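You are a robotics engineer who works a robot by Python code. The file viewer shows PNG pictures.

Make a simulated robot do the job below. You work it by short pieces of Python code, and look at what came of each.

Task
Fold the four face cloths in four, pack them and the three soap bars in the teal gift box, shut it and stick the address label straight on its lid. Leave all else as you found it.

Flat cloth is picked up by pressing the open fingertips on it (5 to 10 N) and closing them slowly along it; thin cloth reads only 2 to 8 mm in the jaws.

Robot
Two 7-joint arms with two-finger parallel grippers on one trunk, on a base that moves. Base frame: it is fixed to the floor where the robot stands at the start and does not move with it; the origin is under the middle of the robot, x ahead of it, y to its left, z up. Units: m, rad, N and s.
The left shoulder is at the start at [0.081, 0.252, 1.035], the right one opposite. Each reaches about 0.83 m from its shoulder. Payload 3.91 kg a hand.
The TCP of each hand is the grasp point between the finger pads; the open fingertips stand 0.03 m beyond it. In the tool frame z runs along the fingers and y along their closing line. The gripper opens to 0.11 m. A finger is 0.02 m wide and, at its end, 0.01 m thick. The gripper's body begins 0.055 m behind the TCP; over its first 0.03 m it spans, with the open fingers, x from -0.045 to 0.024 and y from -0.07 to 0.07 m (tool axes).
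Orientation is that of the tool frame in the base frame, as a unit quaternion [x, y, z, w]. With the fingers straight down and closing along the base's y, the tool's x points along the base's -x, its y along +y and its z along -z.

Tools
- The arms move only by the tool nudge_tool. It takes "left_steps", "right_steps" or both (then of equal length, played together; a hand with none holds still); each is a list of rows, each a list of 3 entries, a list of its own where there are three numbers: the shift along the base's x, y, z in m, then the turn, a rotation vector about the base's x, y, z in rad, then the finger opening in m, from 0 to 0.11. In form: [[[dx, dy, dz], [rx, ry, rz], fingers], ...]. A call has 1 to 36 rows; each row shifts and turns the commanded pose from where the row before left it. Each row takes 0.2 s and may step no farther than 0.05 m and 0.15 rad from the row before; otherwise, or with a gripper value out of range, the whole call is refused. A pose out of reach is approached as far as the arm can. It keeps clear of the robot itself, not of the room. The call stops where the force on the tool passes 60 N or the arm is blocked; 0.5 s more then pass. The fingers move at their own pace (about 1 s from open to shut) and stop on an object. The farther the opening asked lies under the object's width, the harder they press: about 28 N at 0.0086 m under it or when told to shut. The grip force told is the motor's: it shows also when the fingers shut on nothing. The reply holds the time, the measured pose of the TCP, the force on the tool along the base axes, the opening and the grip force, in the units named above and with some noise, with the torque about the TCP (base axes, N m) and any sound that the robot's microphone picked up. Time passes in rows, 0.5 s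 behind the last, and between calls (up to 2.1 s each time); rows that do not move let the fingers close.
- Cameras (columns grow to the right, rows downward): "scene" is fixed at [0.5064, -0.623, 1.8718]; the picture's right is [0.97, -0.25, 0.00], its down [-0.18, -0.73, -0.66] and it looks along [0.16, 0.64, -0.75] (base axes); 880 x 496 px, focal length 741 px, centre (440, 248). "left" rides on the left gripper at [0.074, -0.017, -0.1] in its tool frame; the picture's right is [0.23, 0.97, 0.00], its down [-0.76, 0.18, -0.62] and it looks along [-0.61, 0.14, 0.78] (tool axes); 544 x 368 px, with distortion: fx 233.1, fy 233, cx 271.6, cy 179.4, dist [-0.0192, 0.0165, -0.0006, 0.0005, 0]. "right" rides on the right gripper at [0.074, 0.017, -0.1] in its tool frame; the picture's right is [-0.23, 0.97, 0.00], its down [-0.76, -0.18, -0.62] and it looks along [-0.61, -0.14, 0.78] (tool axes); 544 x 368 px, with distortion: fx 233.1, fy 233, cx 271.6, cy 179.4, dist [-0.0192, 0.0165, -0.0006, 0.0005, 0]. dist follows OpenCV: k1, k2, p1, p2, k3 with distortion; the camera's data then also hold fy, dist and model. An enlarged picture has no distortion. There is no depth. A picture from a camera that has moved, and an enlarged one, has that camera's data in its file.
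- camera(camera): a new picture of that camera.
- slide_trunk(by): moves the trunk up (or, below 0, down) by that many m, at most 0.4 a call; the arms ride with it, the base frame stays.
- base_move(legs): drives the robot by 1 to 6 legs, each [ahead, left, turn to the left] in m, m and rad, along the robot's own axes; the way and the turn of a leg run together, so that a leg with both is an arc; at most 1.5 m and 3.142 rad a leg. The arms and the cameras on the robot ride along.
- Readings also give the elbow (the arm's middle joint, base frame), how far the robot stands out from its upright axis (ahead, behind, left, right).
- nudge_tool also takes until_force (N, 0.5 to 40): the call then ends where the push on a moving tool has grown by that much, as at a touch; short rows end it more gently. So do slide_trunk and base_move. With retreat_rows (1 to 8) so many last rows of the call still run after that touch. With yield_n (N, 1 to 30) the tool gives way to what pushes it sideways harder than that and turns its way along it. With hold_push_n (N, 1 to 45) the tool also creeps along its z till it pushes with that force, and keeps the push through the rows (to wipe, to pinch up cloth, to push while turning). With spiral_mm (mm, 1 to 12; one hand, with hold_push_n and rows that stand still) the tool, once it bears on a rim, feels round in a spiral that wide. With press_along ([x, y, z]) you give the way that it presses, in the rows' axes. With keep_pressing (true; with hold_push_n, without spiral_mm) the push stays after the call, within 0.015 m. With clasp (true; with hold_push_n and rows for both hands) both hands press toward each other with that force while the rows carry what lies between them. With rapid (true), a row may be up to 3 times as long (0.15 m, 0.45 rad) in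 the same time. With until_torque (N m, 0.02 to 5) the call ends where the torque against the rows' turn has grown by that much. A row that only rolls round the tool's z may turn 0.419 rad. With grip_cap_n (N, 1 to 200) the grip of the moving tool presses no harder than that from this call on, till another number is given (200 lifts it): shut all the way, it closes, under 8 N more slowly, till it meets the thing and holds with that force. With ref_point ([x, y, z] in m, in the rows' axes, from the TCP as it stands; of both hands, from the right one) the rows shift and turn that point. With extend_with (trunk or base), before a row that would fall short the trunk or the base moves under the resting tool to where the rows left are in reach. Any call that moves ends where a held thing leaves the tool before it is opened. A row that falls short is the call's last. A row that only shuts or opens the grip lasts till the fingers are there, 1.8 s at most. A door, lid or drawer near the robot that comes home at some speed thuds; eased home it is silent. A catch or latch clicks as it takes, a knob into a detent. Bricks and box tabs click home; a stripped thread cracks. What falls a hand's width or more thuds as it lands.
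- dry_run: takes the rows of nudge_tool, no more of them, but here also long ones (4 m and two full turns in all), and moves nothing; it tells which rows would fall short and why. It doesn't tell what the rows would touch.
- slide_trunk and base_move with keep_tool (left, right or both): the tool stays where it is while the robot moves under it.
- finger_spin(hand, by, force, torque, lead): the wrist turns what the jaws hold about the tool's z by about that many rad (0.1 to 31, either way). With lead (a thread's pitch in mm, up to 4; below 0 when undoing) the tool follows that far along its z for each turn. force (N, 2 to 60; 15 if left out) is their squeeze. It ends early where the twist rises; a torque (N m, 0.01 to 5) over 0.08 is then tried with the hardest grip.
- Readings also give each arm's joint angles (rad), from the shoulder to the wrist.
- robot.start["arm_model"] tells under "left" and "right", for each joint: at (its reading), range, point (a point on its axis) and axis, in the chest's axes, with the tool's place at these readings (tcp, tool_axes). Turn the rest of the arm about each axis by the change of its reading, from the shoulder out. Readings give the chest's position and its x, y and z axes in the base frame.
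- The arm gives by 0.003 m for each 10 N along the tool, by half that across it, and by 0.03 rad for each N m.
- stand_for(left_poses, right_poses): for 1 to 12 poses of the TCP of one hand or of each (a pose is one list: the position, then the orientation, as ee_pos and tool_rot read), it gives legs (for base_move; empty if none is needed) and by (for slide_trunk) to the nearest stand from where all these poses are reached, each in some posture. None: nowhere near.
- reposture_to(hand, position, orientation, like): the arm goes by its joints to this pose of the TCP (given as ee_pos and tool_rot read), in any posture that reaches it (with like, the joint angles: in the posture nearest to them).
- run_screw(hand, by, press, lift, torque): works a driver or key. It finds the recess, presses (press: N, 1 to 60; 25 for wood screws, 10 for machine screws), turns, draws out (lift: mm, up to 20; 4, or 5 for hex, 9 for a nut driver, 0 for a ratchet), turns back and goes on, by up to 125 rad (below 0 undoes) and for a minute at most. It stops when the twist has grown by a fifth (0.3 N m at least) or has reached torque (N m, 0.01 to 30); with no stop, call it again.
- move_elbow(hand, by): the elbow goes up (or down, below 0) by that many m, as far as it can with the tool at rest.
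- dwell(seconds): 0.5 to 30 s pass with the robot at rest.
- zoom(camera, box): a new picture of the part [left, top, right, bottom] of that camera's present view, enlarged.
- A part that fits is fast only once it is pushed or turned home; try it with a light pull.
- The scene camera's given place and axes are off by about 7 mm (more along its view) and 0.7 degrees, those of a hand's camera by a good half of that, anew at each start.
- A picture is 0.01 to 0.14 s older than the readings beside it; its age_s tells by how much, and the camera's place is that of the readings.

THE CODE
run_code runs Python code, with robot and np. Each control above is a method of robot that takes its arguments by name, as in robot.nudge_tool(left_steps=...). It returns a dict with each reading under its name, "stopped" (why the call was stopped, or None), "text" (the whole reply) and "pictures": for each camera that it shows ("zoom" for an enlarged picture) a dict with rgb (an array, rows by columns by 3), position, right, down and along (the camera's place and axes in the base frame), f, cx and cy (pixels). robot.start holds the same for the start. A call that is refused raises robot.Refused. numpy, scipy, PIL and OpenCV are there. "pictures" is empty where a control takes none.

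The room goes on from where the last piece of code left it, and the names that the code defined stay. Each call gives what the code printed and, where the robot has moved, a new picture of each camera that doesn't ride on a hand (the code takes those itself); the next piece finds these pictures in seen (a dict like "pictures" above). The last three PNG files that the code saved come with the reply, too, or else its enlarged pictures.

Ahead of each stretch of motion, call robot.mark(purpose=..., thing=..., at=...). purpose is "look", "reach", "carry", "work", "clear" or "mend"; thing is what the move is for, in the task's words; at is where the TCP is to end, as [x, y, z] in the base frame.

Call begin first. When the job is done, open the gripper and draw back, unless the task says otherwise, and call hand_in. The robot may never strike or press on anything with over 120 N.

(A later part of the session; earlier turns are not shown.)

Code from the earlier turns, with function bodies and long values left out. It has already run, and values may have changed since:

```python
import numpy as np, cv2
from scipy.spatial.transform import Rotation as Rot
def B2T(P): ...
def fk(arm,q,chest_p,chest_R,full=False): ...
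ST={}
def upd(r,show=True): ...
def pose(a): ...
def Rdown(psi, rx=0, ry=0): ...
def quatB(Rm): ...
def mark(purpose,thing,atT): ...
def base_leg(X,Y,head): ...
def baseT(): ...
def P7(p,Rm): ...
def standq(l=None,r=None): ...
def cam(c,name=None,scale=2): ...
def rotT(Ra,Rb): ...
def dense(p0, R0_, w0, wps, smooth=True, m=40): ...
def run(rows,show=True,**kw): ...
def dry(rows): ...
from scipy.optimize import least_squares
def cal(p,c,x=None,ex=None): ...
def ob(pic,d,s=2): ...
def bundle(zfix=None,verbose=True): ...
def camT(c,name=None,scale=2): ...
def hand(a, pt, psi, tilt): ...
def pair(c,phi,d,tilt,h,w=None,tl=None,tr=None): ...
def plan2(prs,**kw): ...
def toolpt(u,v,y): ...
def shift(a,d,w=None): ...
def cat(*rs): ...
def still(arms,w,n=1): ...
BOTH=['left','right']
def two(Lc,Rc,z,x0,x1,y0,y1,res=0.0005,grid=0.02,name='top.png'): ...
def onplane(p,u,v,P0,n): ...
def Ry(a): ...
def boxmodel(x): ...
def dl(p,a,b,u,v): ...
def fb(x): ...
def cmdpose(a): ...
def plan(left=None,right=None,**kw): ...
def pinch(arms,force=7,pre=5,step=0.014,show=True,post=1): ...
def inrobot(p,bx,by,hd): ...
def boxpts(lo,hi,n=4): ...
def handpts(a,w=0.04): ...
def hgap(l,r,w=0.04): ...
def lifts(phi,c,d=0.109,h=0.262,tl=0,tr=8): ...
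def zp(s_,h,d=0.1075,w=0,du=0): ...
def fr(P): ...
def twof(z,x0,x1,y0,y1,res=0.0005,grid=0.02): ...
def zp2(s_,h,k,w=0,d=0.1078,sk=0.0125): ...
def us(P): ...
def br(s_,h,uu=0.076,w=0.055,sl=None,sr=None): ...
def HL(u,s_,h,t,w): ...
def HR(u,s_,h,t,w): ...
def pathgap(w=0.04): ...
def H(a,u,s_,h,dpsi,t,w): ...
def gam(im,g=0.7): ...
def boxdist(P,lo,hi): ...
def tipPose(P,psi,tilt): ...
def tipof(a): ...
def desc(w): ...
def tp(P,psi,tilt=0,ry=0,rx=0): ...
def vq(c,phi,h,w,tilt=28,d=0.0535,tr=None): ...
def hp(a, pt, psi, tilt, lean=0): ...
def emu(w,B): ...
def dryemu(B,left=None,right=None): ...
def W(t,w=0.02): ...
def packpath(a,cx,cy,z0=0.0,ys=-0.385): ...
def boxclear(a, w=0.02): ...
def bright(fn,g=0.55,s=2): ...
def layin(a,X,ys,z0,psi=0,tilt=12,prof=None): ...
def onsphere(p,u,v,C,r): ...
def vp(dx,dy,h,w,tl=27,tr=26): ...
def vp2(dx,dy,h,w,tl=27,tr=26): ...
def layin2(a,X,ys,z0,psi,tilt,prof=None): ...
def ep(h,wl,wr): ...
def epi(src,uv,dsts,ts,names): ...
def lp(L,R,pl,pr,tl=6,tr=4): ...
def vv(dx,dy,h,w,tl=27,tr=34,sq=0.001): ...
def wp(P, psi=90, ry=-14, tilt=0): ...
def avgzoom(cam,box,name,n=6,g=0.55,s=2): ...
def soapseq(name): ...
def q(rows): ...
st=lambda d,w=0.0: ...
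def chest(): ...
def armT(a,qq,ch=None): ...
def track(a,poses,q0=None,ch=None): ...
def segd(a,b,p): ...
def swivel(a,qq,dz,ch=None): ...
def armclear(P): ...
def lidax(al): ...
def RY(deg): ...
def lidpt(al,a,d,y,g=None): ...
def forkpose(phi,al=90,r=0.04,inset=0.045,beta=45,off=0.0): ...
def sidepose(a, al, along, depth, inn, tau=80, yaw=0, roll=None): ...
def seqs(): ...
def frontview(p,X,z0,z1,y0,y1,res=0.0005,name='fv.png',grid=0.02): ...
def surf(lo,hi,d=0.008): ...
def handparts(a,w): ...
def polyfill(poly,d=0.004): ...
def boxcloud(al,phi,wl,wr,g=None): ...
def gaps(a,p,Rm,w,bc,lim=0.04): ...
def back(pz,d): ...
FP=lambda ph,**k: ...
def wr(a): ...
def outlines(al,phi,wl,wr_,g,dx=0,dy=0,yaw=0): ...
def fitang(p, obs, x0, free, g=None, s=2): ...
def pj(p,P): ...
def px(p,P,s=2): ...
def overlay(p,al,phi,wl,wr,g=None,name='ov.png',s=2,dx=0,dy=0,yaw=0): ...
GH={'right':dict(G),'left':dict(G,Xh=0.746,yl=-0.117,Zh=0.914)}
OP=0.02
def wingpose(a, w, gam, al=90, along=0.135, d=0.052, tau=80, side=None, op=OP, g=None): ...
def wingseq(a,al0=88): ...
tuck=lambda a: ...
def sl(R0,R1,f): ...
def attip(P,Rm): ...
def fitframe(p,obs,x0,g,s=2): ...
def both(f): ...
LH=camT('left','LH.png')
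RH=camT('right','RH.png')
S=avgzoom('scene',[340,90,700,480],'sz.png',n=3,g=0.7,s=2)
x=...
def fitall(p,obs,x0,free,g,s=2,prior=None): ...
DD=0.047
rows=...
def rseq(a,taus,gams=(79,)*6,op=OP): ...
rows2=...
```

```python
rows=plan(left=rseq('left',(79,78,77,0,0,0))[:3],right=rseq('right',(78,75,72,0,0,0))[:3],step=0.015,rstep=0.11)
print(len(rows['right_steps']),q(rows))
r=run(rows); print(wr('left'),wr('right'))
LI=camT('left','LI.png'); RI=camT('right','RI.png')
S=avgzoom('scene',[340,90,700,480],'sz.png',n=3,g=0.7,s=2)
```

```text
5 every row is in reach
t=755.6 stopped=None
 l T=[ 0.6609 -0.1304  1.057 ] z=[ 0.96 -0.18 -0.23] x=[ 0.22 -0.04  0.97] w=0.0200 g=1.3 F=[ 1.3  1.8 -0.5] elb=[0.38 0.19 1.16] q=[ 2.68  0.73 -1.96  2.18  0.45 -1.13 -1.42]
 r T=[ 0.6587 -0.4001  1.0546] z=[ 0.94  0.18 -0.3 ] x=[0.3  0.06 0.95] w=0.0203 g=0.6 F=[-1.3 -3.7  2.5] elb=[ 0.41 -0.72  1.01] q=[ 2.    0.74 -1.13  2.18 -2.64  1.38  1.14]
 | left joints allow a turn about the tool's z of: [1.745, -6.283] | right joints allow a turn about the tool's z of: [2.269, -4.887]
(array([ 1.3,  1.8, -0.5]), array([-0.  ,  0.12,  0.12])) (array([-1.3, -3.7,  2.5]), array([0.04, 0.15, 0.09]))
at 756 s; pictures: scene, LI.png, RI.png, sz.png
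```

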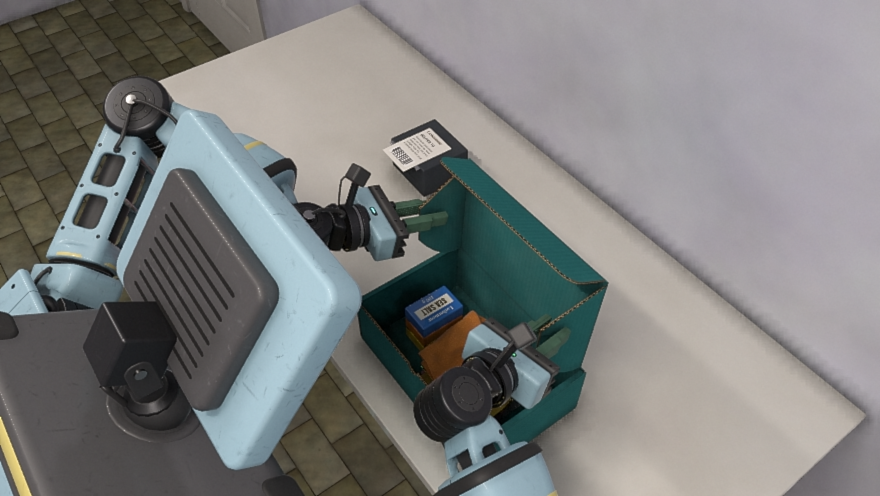

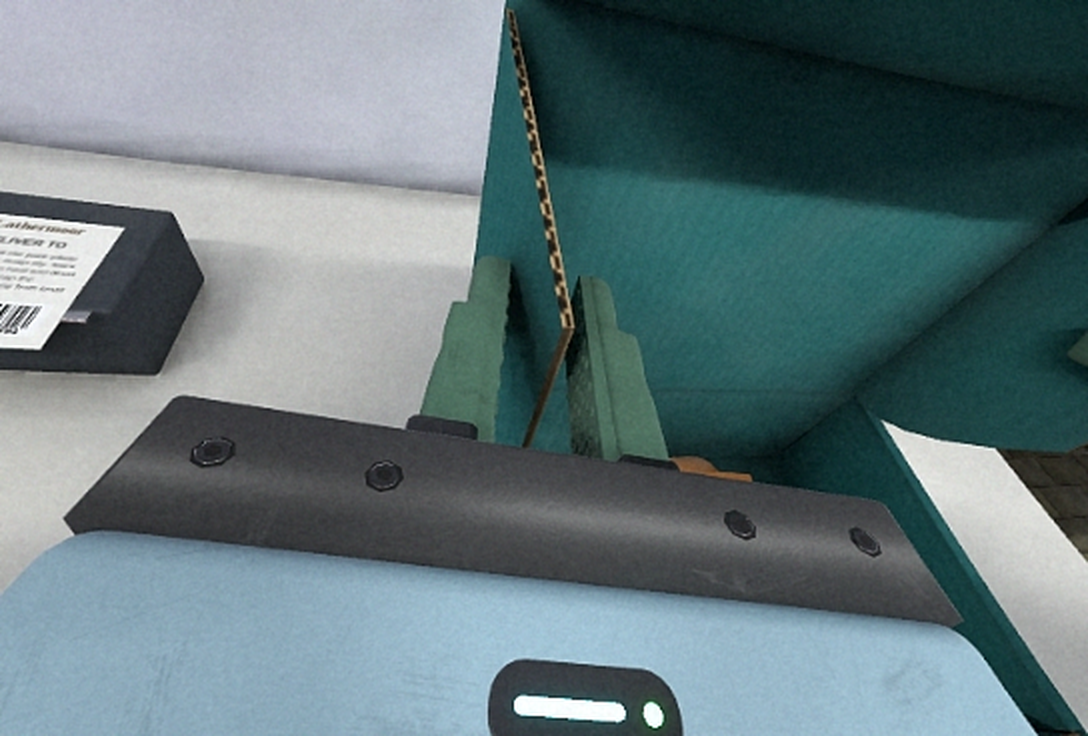

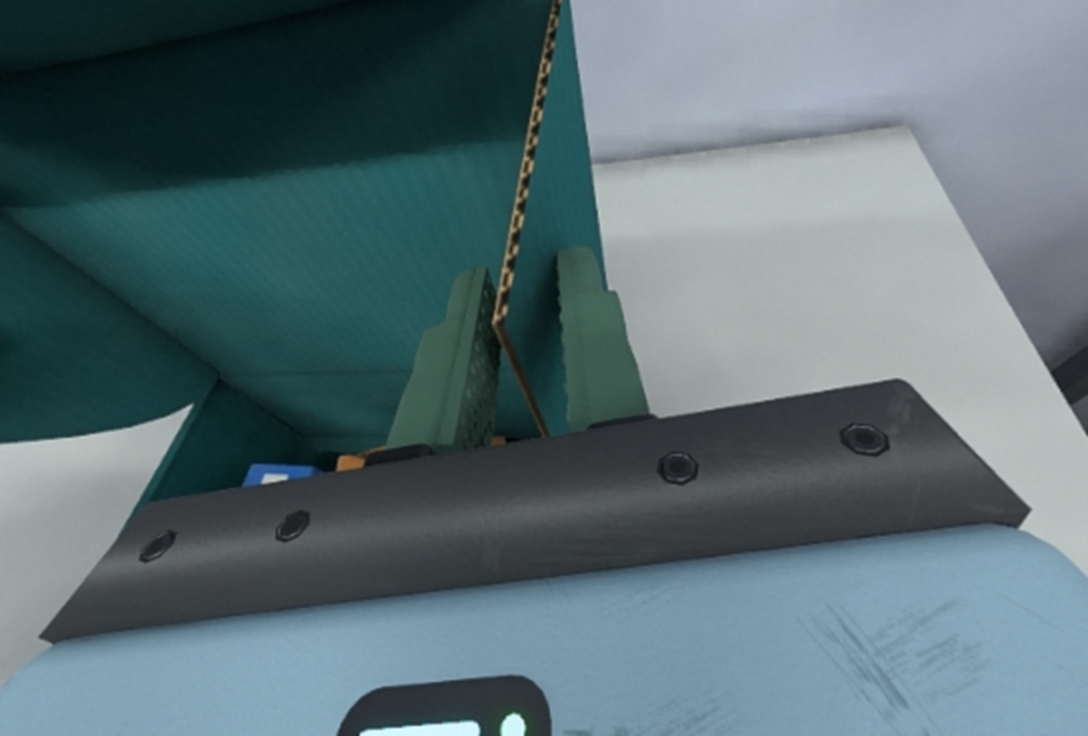

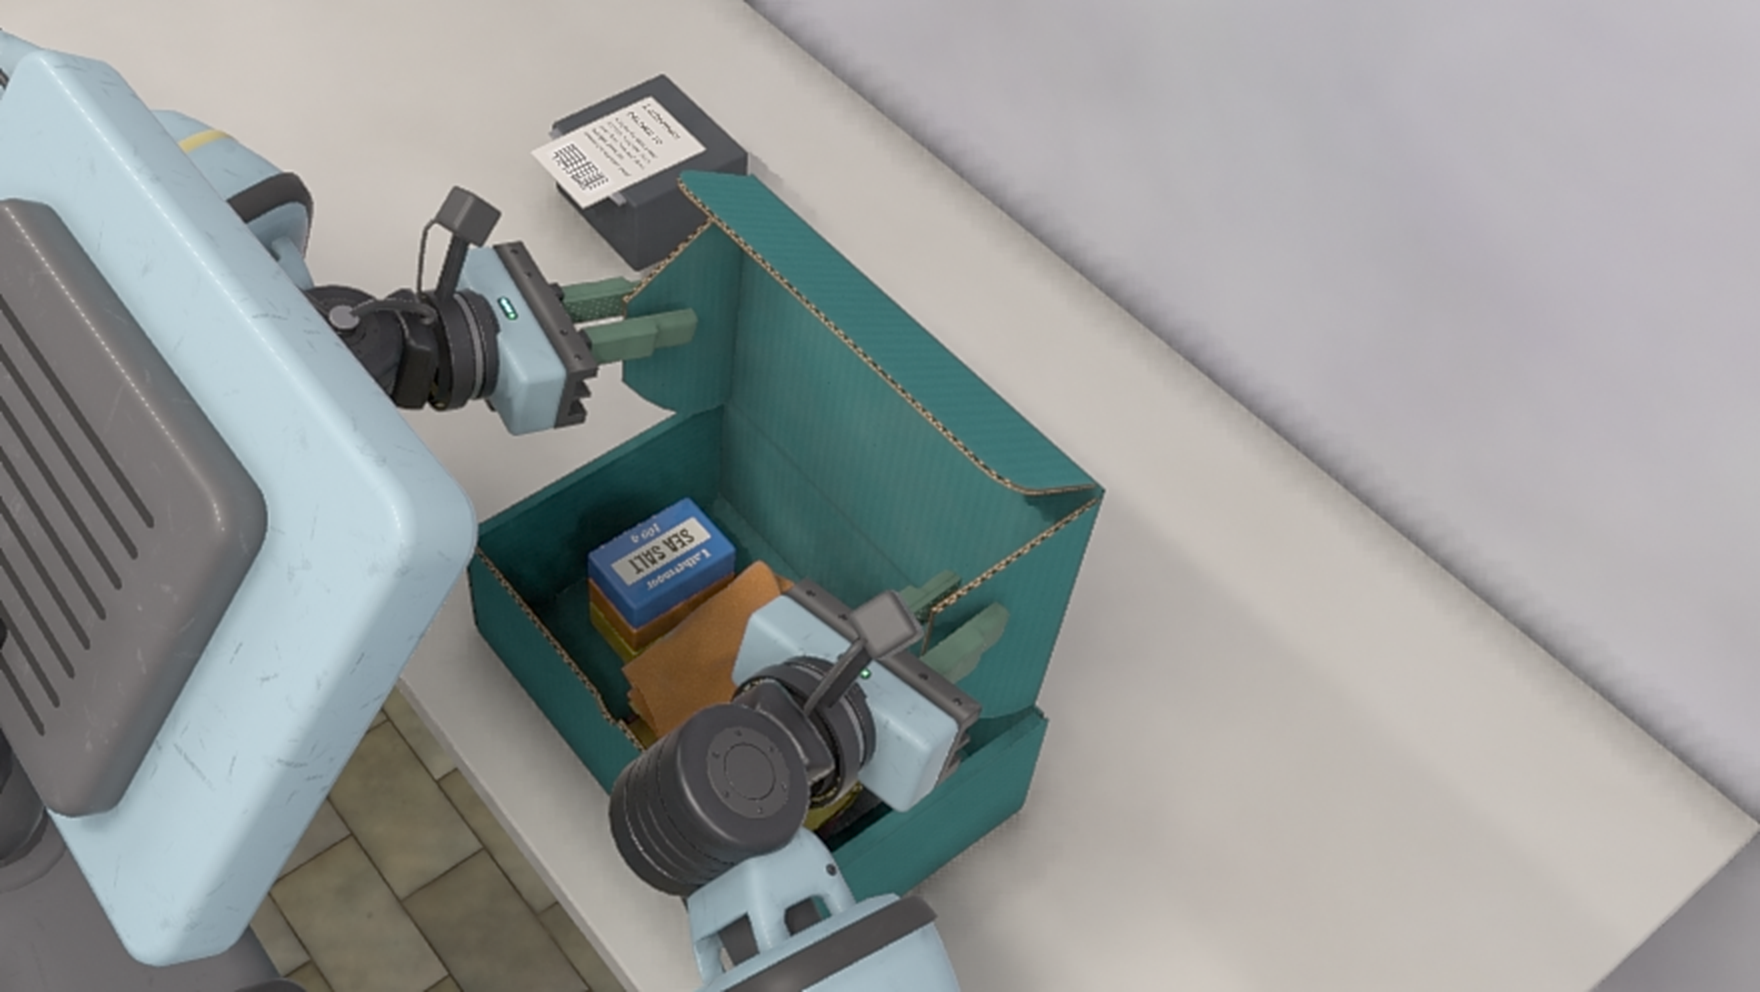

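```python
x=fitang(S,[('lid',1,(1106,490)),('lid',2,(748,173)),('wl',5,(627,299)),('wl',4,(623,380)),('wr',5,(932,609)),('rim',1,(473,534)),('rim',6,(474,630)),('rim',3,(1048,717)),('rim',4,(1024,809))],dict(al=91,phi=60,wl=100,wr=100),['al','wl','wr','dx','dy','yaw']); print(x)
print('L',fitall(LI,[('wl',5,(567,327)),('wl',6,(511,10)),('lid',0,(857,398)),('wl',(4,5),(527,443)),('lid',(2,3),(474,255))],x,['al','wl'],GH['left']))
print('R',fitall(RI,[('wr',5,(498,321)),('wr',(5,6),(555,3)),('lid',3,(219,378)),('wr',(4,5),(545,432)),('lid',(0,1),(601,240)),('lid',(0,1),(569,3))],x,['al','wr'],GH['right']))
```

```text
res [-2.6  3.8 -1.2  2.4 -0.1 -0.1  2.2 -2.5  2.9 -2.1 -8.9 -0.6  3.8 -1.5
  2.9  1.1  1.  -1.5]
{'dx': -0.0085, 'dy': -0.0031, 'yaw': 0.3233, 'al': 92.5302, 'phi': 60, 'wl': 97.5723, 'wr': 98.6835}
res [  0.4   0.6   1.4  -3.9 -10.9   7.2   0.6   3.8  -1.7  -1.5  -0.3]
L (array([-0.0052, -0.0046, -0.0008]), {'al': np.float64(93.7), 'wl': np.float64(94.2)})
res [-1.   0.2 -1.  -0.5 -0.  -1.4 -0.8  1.2 -0.5 -0.   0.4]
R (array([-0.0016, -0.0001,  0.0013]), {'al': np.float64(93.0), 'wr': np.float64(96.5)})
at 756 s; pictures: none, as the robot has not moved
```

```python
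GH['left'].update(Xh=0.737); GH['right'].update(Xh=0.737)
START={a:cmdpose(a) for a in BOTH}; AL0=93
def pull(a,al,dy=0.003,dtau=0):
    g=GH[a]; s=1 if a=='left' else -1; p,Rm=START[a]; t=p+Rm@[0,0,0.03]; H=np.array([g['Xh'],t[1],g['Zh']])
    t2=H+RY(-(AL0-al))@(t-H)+[0,-s*dy,0]; R2=Rm@Rot.from_euler('y',dtau,degrees=True).as_matrix()
    return attip(t2,R2)
for a in BOTH: print(a,[np.round(pull(a,al)[0],3) for al in (93,65,47)])
rows=plan(left=[W(pull('left',al,dy,dt),OP) for al,dy,dt in((86,0.003,0),(76,0.003,1),(65,0.003,3))],right=[W(pull('right',al,dy,dt),OP) for al,dy,dt in((86,0.002,0),(76,0.002,-1),(65,0.002,-1))],step=0.015)
print(len(rows['right_steps']),q(rows))
mark('work','gift box',pull('right',48)[0])
r=run(rows); print(wr('left'),wr('right'))
LJ=camT('left','LJ.png'); RJ=camT('right','RJ.png')
S=avgzoom('scene',[340,90,700,480],'sz.png',n=3,g=0.7,s=2)
```

```text
left [array([ 0.661, -0.133,  1.057]), array([ 0.604, -0.133,  1.019]), array([ 0.579, -0.133,  0.982])]
right [array([ 0.66 , -0.396,  1.054]), array([ 0.602, -0.396,  1.015]), array([ 0.578, -0.396,  0.978])]
6 every row is in reach
t=757.3 stopped=None
 l T=[ 0.6033 -0.1334  1.0178] z=[ 0.97 -0.18 -0.18] x=[ 0.17 -0.03  0.98] w=0.0200 g=0.7 F=[1.7 1.  1.1] elb=[0.39 0.2  1.13] q=[ 2.54  0.76 -1.93  2.41  0.25 -1.35 -1.34]
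 r T=[ 0.602 -0.398  1.016] z=[ 0.93  0.18 -0.32] x=[0.32 0.06 0.95] w=0.0203 g=1.0 F=[ 0.  -2.6  2.5] elb=[ 0.4  -0.73  0.99] q=[ 1.92  0.78 -1.16  2.39 -2.72  1.51  1.24]
 | left joints allow a turn about the tool's z of: [2.094, -6.109] | right joints allow a turn about the tool's z of: [2.094, -4.887]
(array([1.7, 1. , 1.1]), array([-0.01,  0.1 ,  0.05])) (array([ 0. , -2.6,  2.5]), array([0.04, 0.2 , 0.13]))
at 757 s; pictures: scene, LJ.png, RJ.png, sz.png
```

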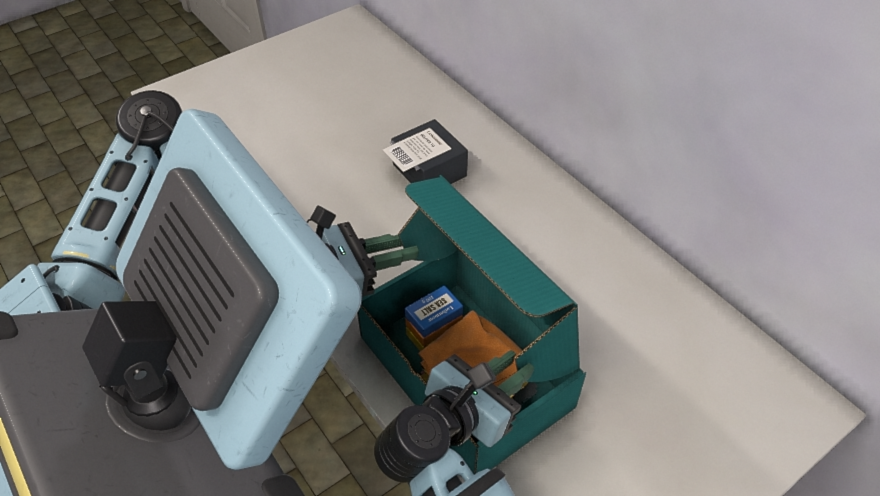

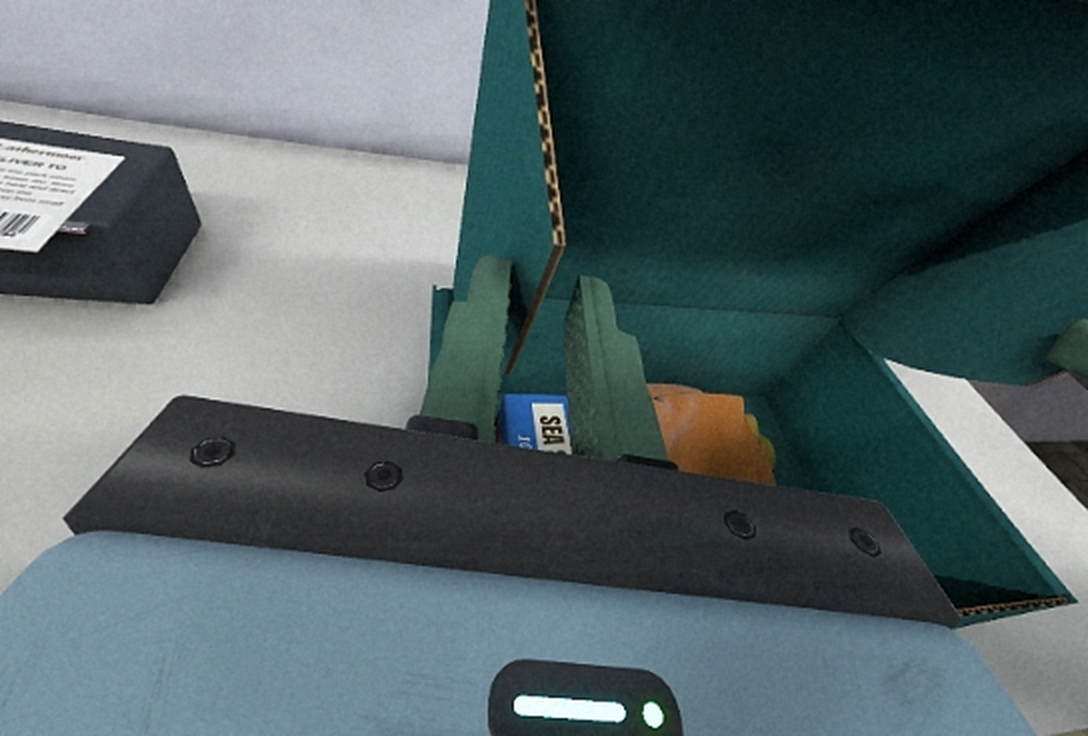

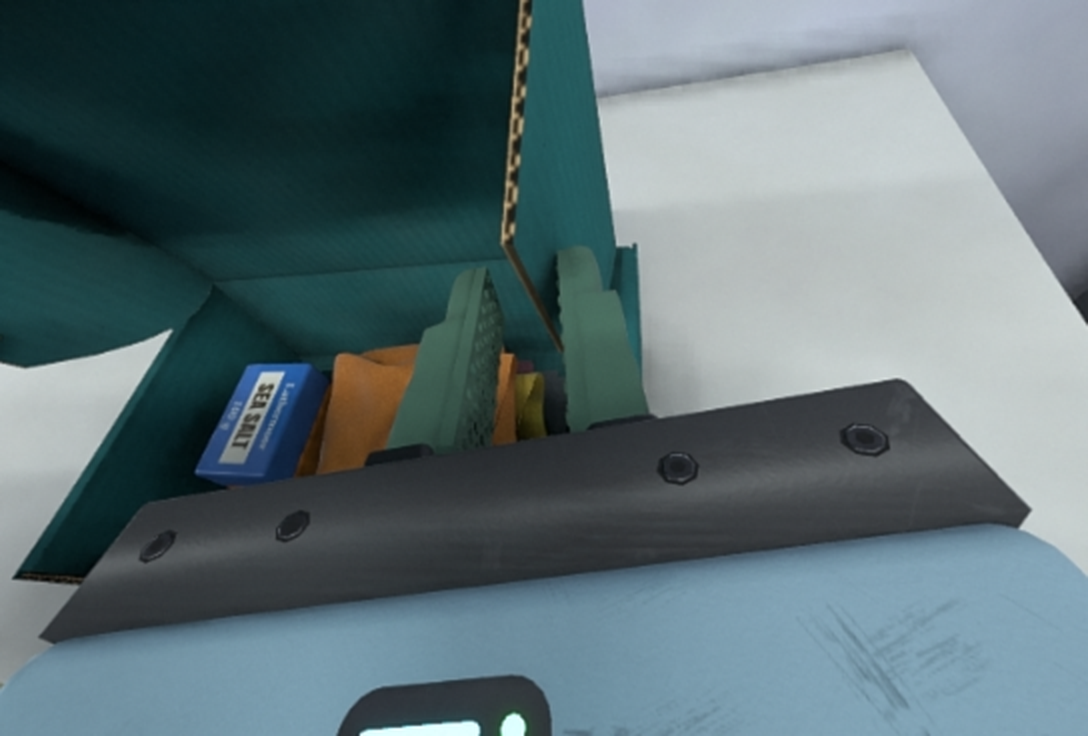

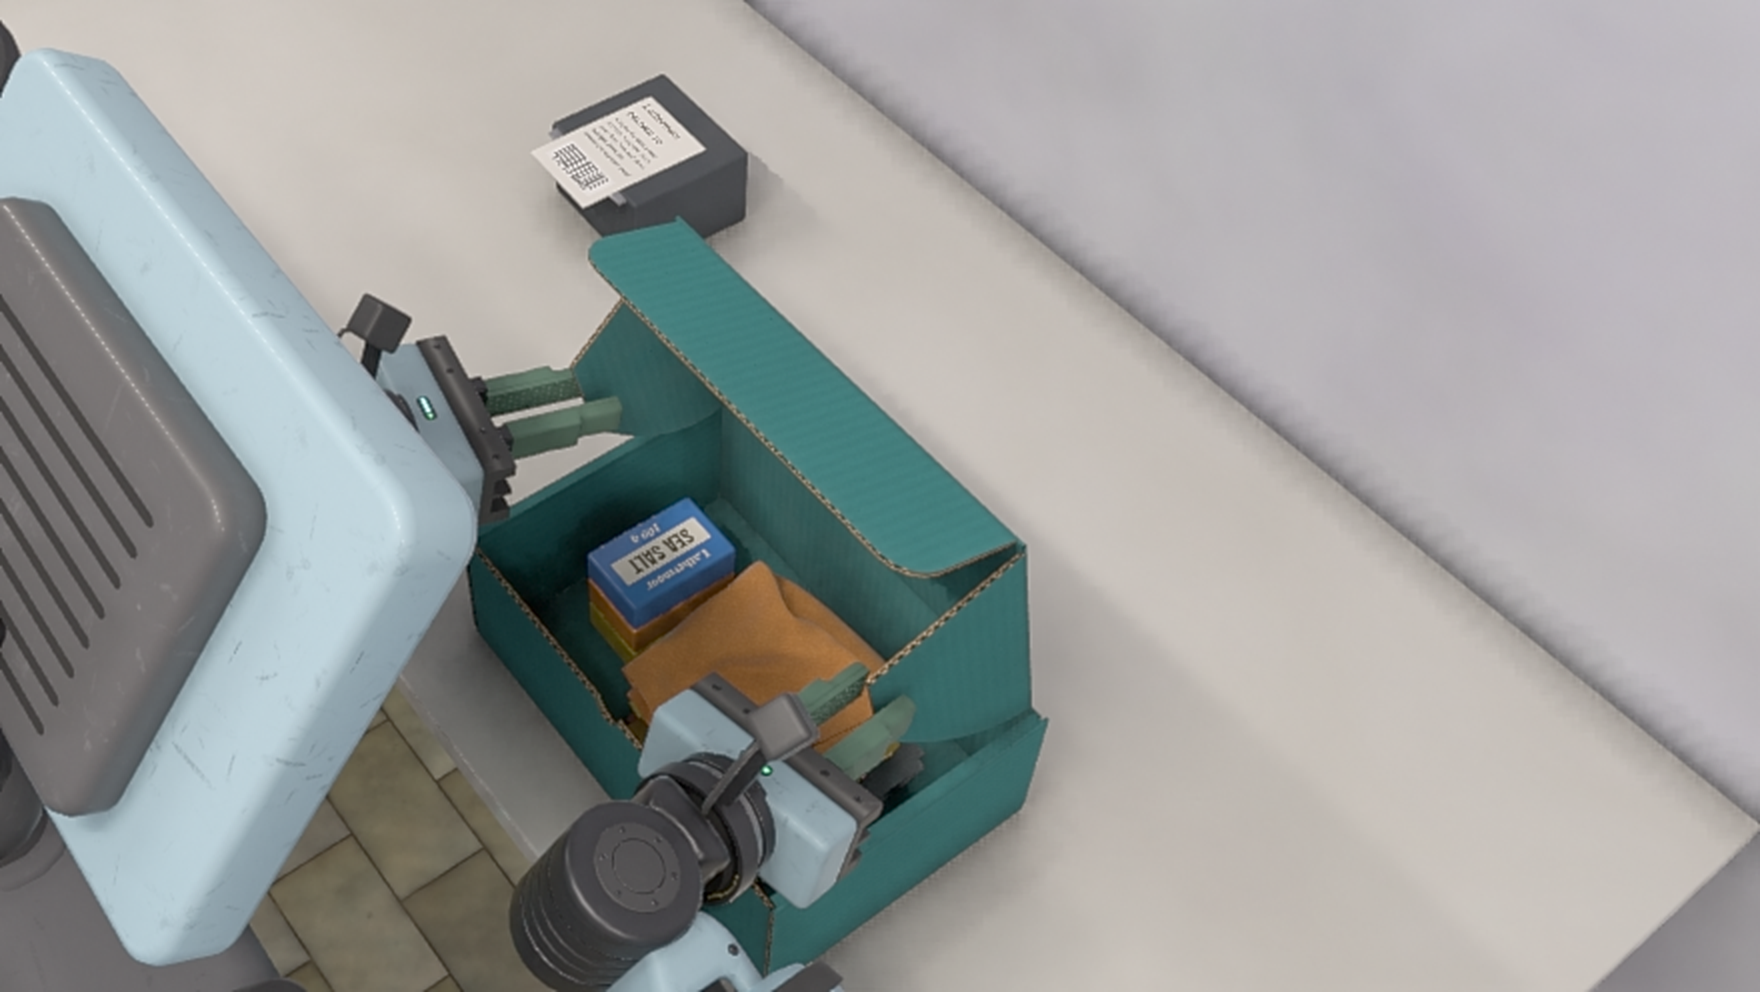

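```python
x=fitang(S,[('lid',1,(1027,545)),('lid',2,(678,217)),('wl',5,(572,366)),('wr',5,(868,684)),('rim',1,(473,534)),('rim',6,(474,630)),('rim',3,(1048,718)),('rim',4,(1024,809))],dict(al=77,phi=60,wl=100,wr=100),['al','wl','wr','dx','dy','yaw']); print(x)
oL=fitall(LJ,[('wl',5,(559,245)),('wl',4,(509,373)),('wl',(5,6),(530,3)),('lid',0,(840,318)),('rim',0,(432,287)),('rim',2,(1077,601)),('lid',(2,3),(462,200))],x,['al','wl'],GH['left']); print('L',oL)
oR=fitall(RJ,[('wr',5,(507,243)),('wr',(5,6),(525,3)),('lid',3,(213,285)),('rim',3,(637,243)),('rim',1,(12,577)),('wr',(4,5),(558,343)),('lid',(0,1),(605,150))],x,['al','wr'],GH['right']); print('R',oR)
for a,o,k in(('left',oL,'wl'),('right',oR,'wr')):
    O=outlines(o[1]['al'],60,o[1][k],o[1][k],GH[a])[k]+o[0]; p,Rm=pose(a)
    print(a,'wing outline in tool frame\n',np.round((O[3:]-p)@Rm,4))
```

```text
res [-1.2  4.8 -2.3  1.1  1.8 -2.4  3.4 -2.4 -8.8 -1.1  3.8 -2.   2.4  1.
  0.5 -0.7]
{'dx': -0.0087, 'dy': -0.0031, 'yaw': 0.1612, 'al': 77.1555, 'phi': 60, 'wl': 98.2759, 'wr': 97.3869}
res [ 1.1  1.  -4.4 -2.1 -4.1 -8.8 -1.6  0.1 -3.1 -0.4  5.4  0.6  1.6 -0.9
  0.9]
L (array([ 0.0048, -0.0027,  0.0028]), {'al': np.float64(75.2), 'wl': np.float64(96.8)})
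res [-0.9  0.7  1.7  1.2 -3.5  2.1  2.6  0.3  1.1 -3.2  0.8  0.   0.2  0.2]
R (array([0.0001, 0.0005, 0.0005]), {'al': np.float64(77.3), 'wr': np.float64(96.2)})
left wing outline in tool frame
 [[-0.0602 -0.0154  0.0725]
 [-0.0299 -0.0043  0.0271]
 [ 0.0319 -0.0011 -0.0013]
 [ 0.1026 -0.0282  0.0682]]
right wing outline in tool frame
 [[-0.0524  0.0165  0.0793]
 [-0.0276  0.0059  0.0306]
 [ 0.0305  0.003  -0.0047]
 [ 0.1088  0.0293  0.0564]]
at 757 s; pictures: none, as the robot has not moved
```

```python
GH['left'].update(Xh=0.740,yl=-0.122,Zh=0.918)
START={a:cmdpose(a) for a in BOTH}; AL0=77
for alE in (50,46):
  rows=plan(left=[W(pull('left',al,-0.002,dt),0.0) for al,dt in((68,0),(58,0),(alE,0))],right=[W(pull('right',al,-0.002,dt),0.0) for al,dt in((68,-1),(58,-3),(alE,-5))],step=0.015)
  print(alE,len(rows['right_steps']),q(rows))
  for a in BOTH: print(a,plan.tr[a][0][-1],gaps(a,plan.tr[a][0][-1],plan.tr[a][1][-1],0.008,boxcloud(alE,58,99,99,GH[a]),0.03),np.round(track(a,list(zip(*plan.tr[a])))[-1][0],2))
```

```text
50 6 every row is in reach
left [ 0.5721 -0.1314  0.9586] {'f+:wl': 0.001, 'f-:wl': 0.001, 'body:walls': 0.028, 'f-:walls': 0.026} [ 2.41  0.74 -2.02  2.5   0.04 -1.49 -1.26]
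right [ 0.5718 -0.3993  0.9591] {'body:flap': 0.029, 'f+:wr': 0.001, 'f-:wr': 0.001, 'f+:walls': 0.027} [ 1.82  0.8  -1.23  2.48 -2.78  1.56  1.3 ]
46 7 every row is in reach
left [ 0.57   -0.1314  0.9488] {'f+:wl': 0.0, 'f-:wl': 0.002, 'body:walls': 0.026, 'f+:walls': 0.025, 'f-:walls': 0.016} [ 2.38  0.74 -2.04  2.5   0.01 -1.5  -1.25]
right [ 0.5696 -0.3993  0.9493] {'body:flap': 0.03, 'f+:wr': 0.001, 'f-:wr': 0.001, 'f+:walls': 0.018, 'f-:walls': 0.027} [ 1.8   0.8  -1.25  2.48 -2.82  1.55  1.31]
at 757 s; pictures: scene
```

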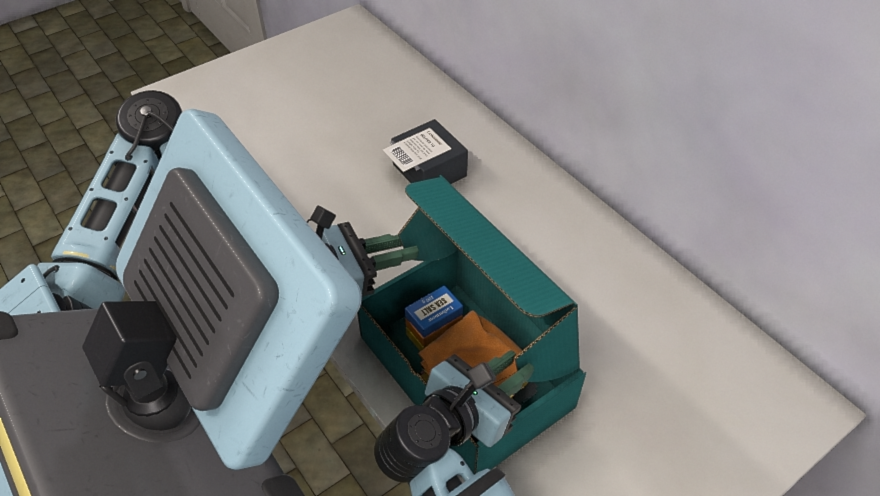

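```python
r=run(still(BOTH,0.0,1),grip_cap_n=8); print(wr('left'),wr('right'))
rows=plan(left=[W(pull('left',al,-0.002,dt),0.0) for al,dt in((70,0),(62,0))],right=[W(pull('right',al,-0.002,dt),0.0) for al,dt in((70,-1),(62,-2))],step=0.013)
r=run(rows); print(wr('left'),wr('right'))
LK=camT('left','LK.png'); RK=camT('right','RK.png')
S=avgzoom('scene',[340,90,700,480],'sz.png',n=3,g=0.7,s=2)
```

```text
t=758.7 stopped=None
 l T=[ 0.6032 -0.1328  1.0182] z=[ 0.97 -0.18 -0.17] x=[ 0.17 -0.03  0.98] w=0.0067 g=18.5 F=[0.8 2.7 1.2] elb=[0.39 0.2  1.13] q=[ 2.54  0.76 -1.92  2.41  0.26 -1.36 -1.34]
 r T=[ 0.6024 -0.3993  1.0167] z=[ 0.93  0.17 -0.32] x=[0.32 0.06 0.95] w=0.0065 g=17.4 F=[-0.7 -4.7  2.1] elb=[ 0.4  -0.73  0.99] q=[ 1.92  0.78 -1.16  2.39 -2.72  1.51  1.24]
 | left joints allow a turn about the tool's z of: [2.094, -6.109] | right joints allow a turn about the tool's z of: [2.094, -4.887]
(array([0.8, 2.7, 1.2]), array([-0.03,  0.12,  0.33])) (array([-0.7, -4.7,  2.1]), array([ 0.04,  0.2 , -0.13]))
t=760.0 stopped=None
 l T=[ 0.5812 -0.1308  0.9882] z=[ 0.97 -0.18 -0.16] x=[ 0.16 -0.03  0.99] w=0.0065 g=16.8 F=[-1.7  2.4  3.2] elb=[0.4 0.2 1.1] q=[ 2.46  0.76 -1.97  2.48  0.13 -1.44 -1.3 ]
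 r T=[ 0.5798 -0.3996  0.9876] z=[ 0.92  0.18 -0.34] x=[0.34 0.07 0.94] w=0.0062 g=16.1 F=[-1.5 -4.4  5.4] elb=[ 0.39 -0.73  0.97] q=[ 1.85  0.79 -1.19  2.46 -2.78  1.55  1.27]
 | left joints allow a turn about the tool's z of: [2.269, -6.109] | right joints allow a turn about the tool's z of: [2.094, -5.061]
(array([-1.7,  2.4,  3.2]), array([ 0.02, -0.15,  0.33])) (array([-1.5, -4.4,  5.4]), array([-0.02, -0.02, -0.15]))
at 760 s; pictures: scene, LK.png, RK.png, sz.png
```

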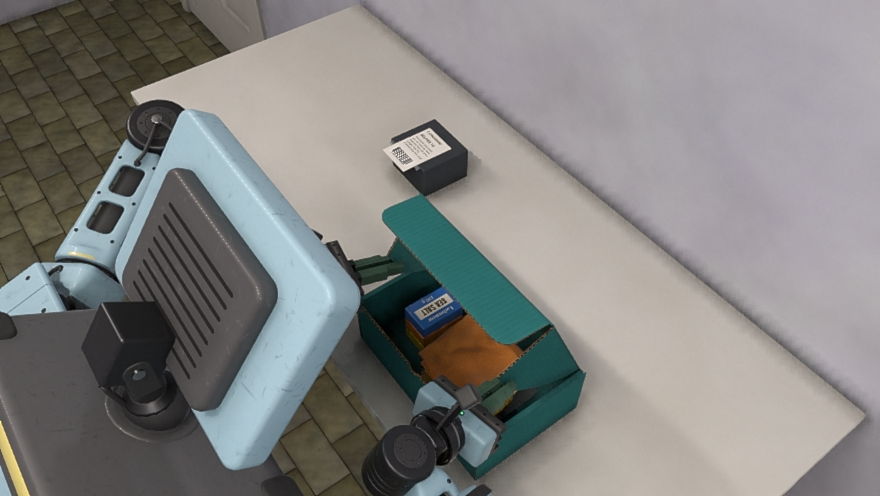

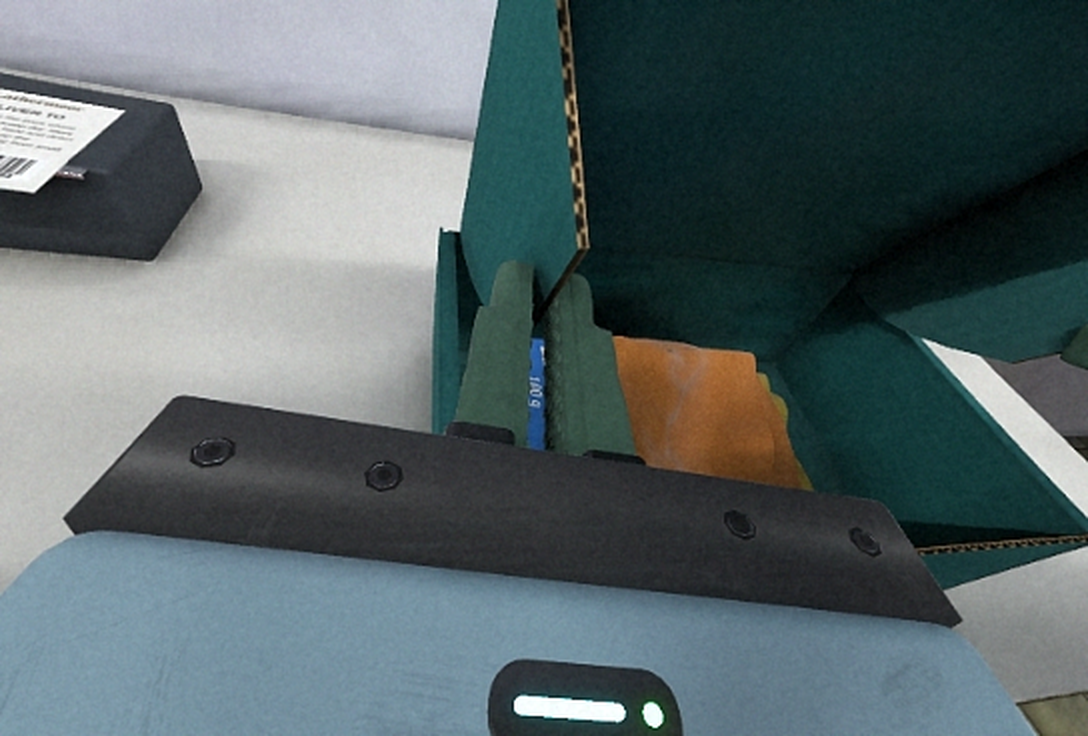

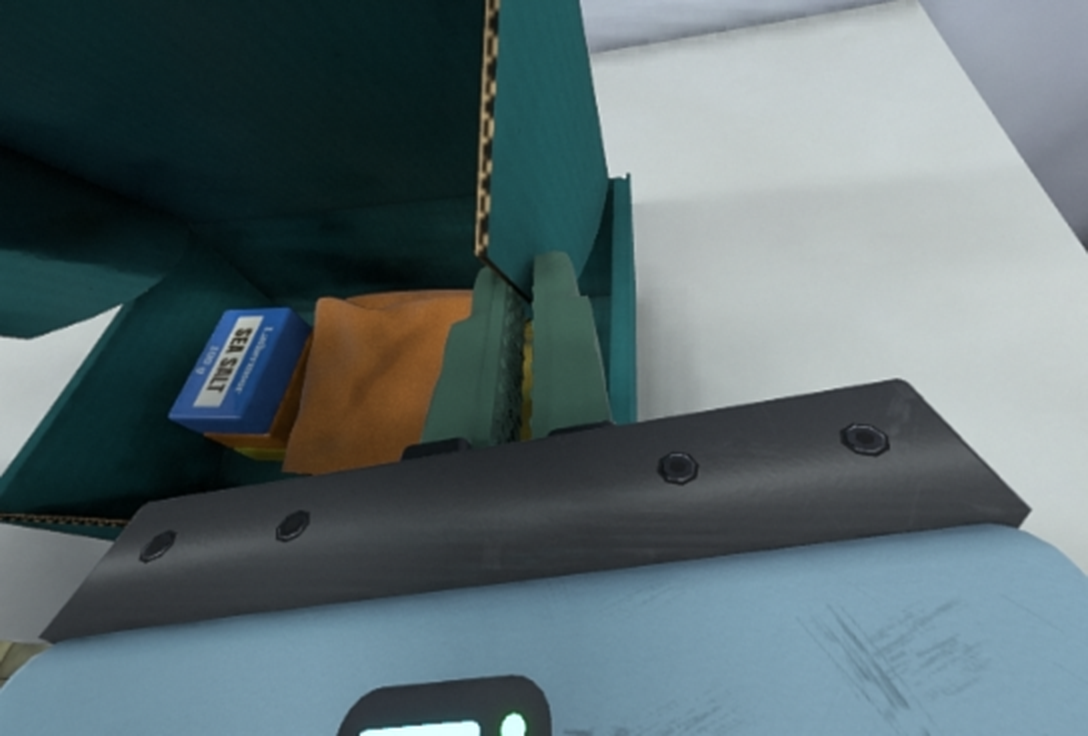

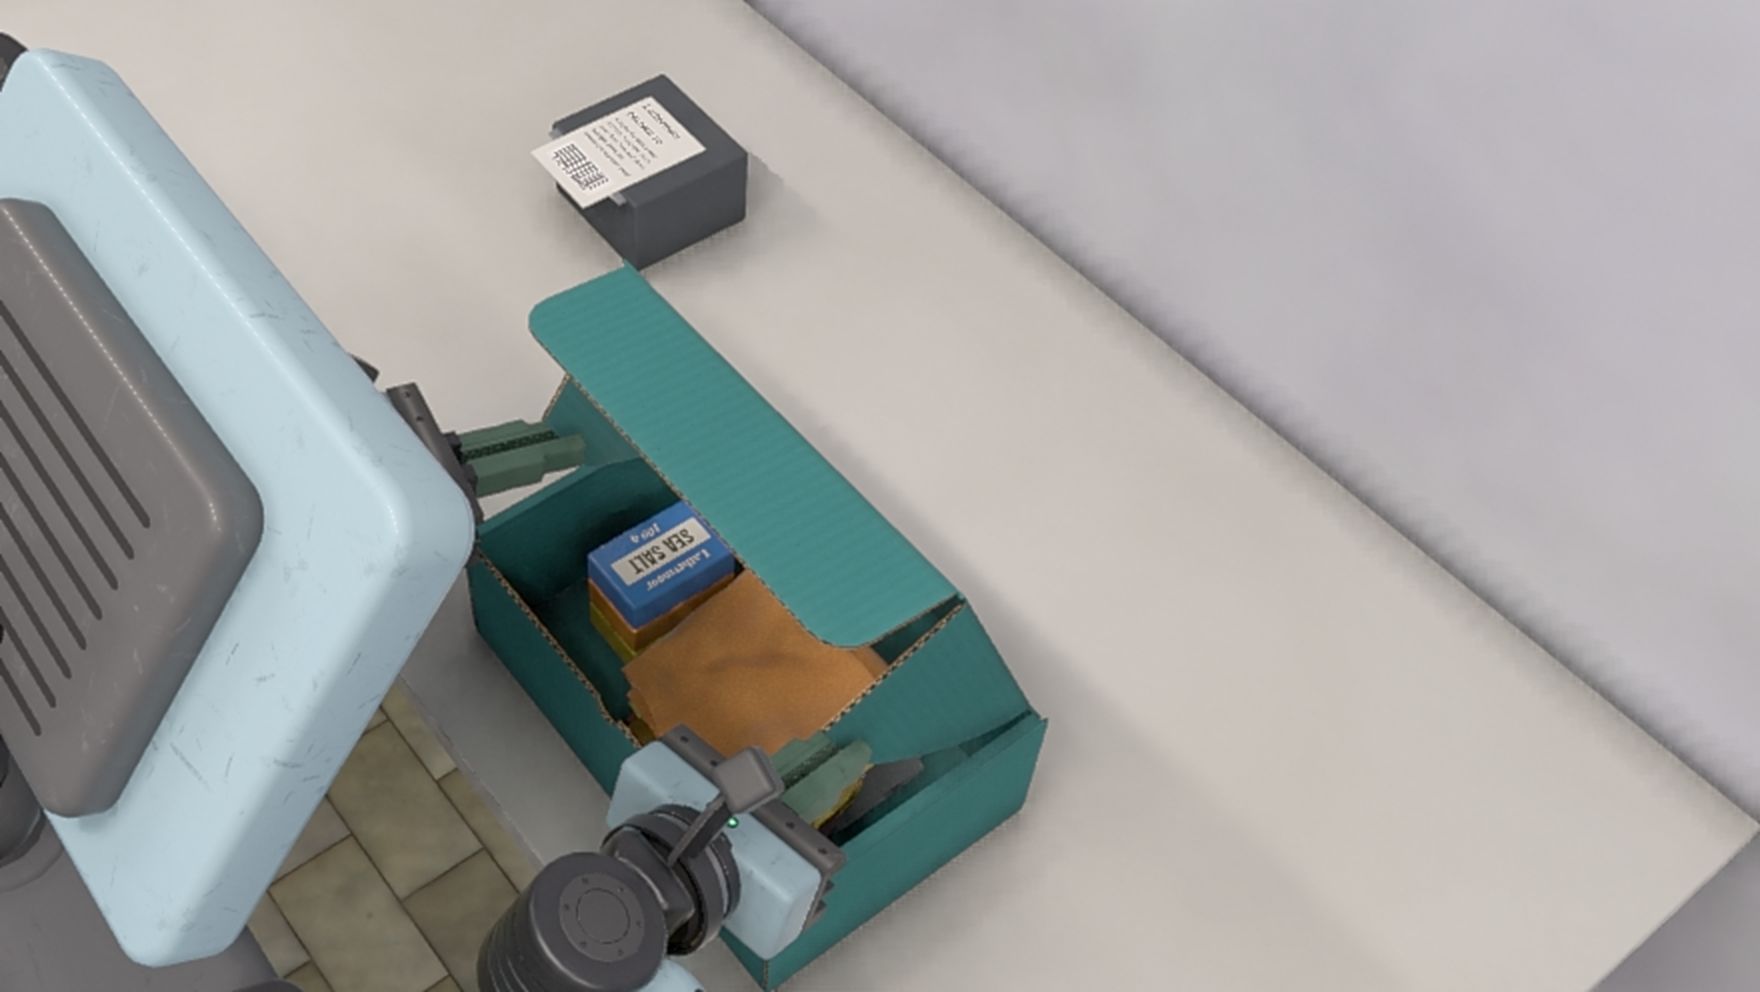

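```python
rows=plan(left=[W(pull('left',al,-0.003,dt),0.0) for al,dt in((54,0),(45,0))],right=[W(pull('right',al,-0.003,dt),0.0) for al,dt in((54,-3.5),(45,-5.5))],step=0.013)
print(q(rows))
r=run(rows); print(wr('left'),wr('right'))
LM=camT('left','LM.png'); RM=camT('right','RM.png')
S=avgzoom('scene',[340,90,700,480],'sz.png',n=3,g=0.7,s=2)
```

```text
every row is in reach
t=761.4 stopped=None
 l T=[ 0.5697 -0.1311  0.9466] z=[ 0.96 -0.2  -0.18] x=[ 0.18 -0.04  0.98] w=0.0062 g=8.9 F=[-1.1  1.8  3.2] elb=[0.41 0.2  1.09] q=[ 2.39  0.74 -2.05  2.5   0.   -1.48 -1.25]
 r T=[ 0.5685 -0.4013  0.947 ] z=[ 0.89  0.18 -0.42] x=[0.41 0.08 0.91] w=0.0057 g=8.1 F=[-1.6 -2.6  2.5] elb=[ 0.38 -0.74  0.96] q=[ 1.78  0.81 -1.23  2.48 -2.8   1.54  1.3 ]
 | left joints allow a turn about the tool's z of: [2.269, -6.109] | right joints allow a turn about the tool's z of: [1.92, -5.236]
(array([-1.1,  1.8,  3.2]), array([ 0.  , -0.08,  0.18])) (array([-1.6, -2.6,  2.5]), array([0.01, 0.07, 0.03]))
at 761 s; pictures: scene, LM.png, RM.png, sz.png
```

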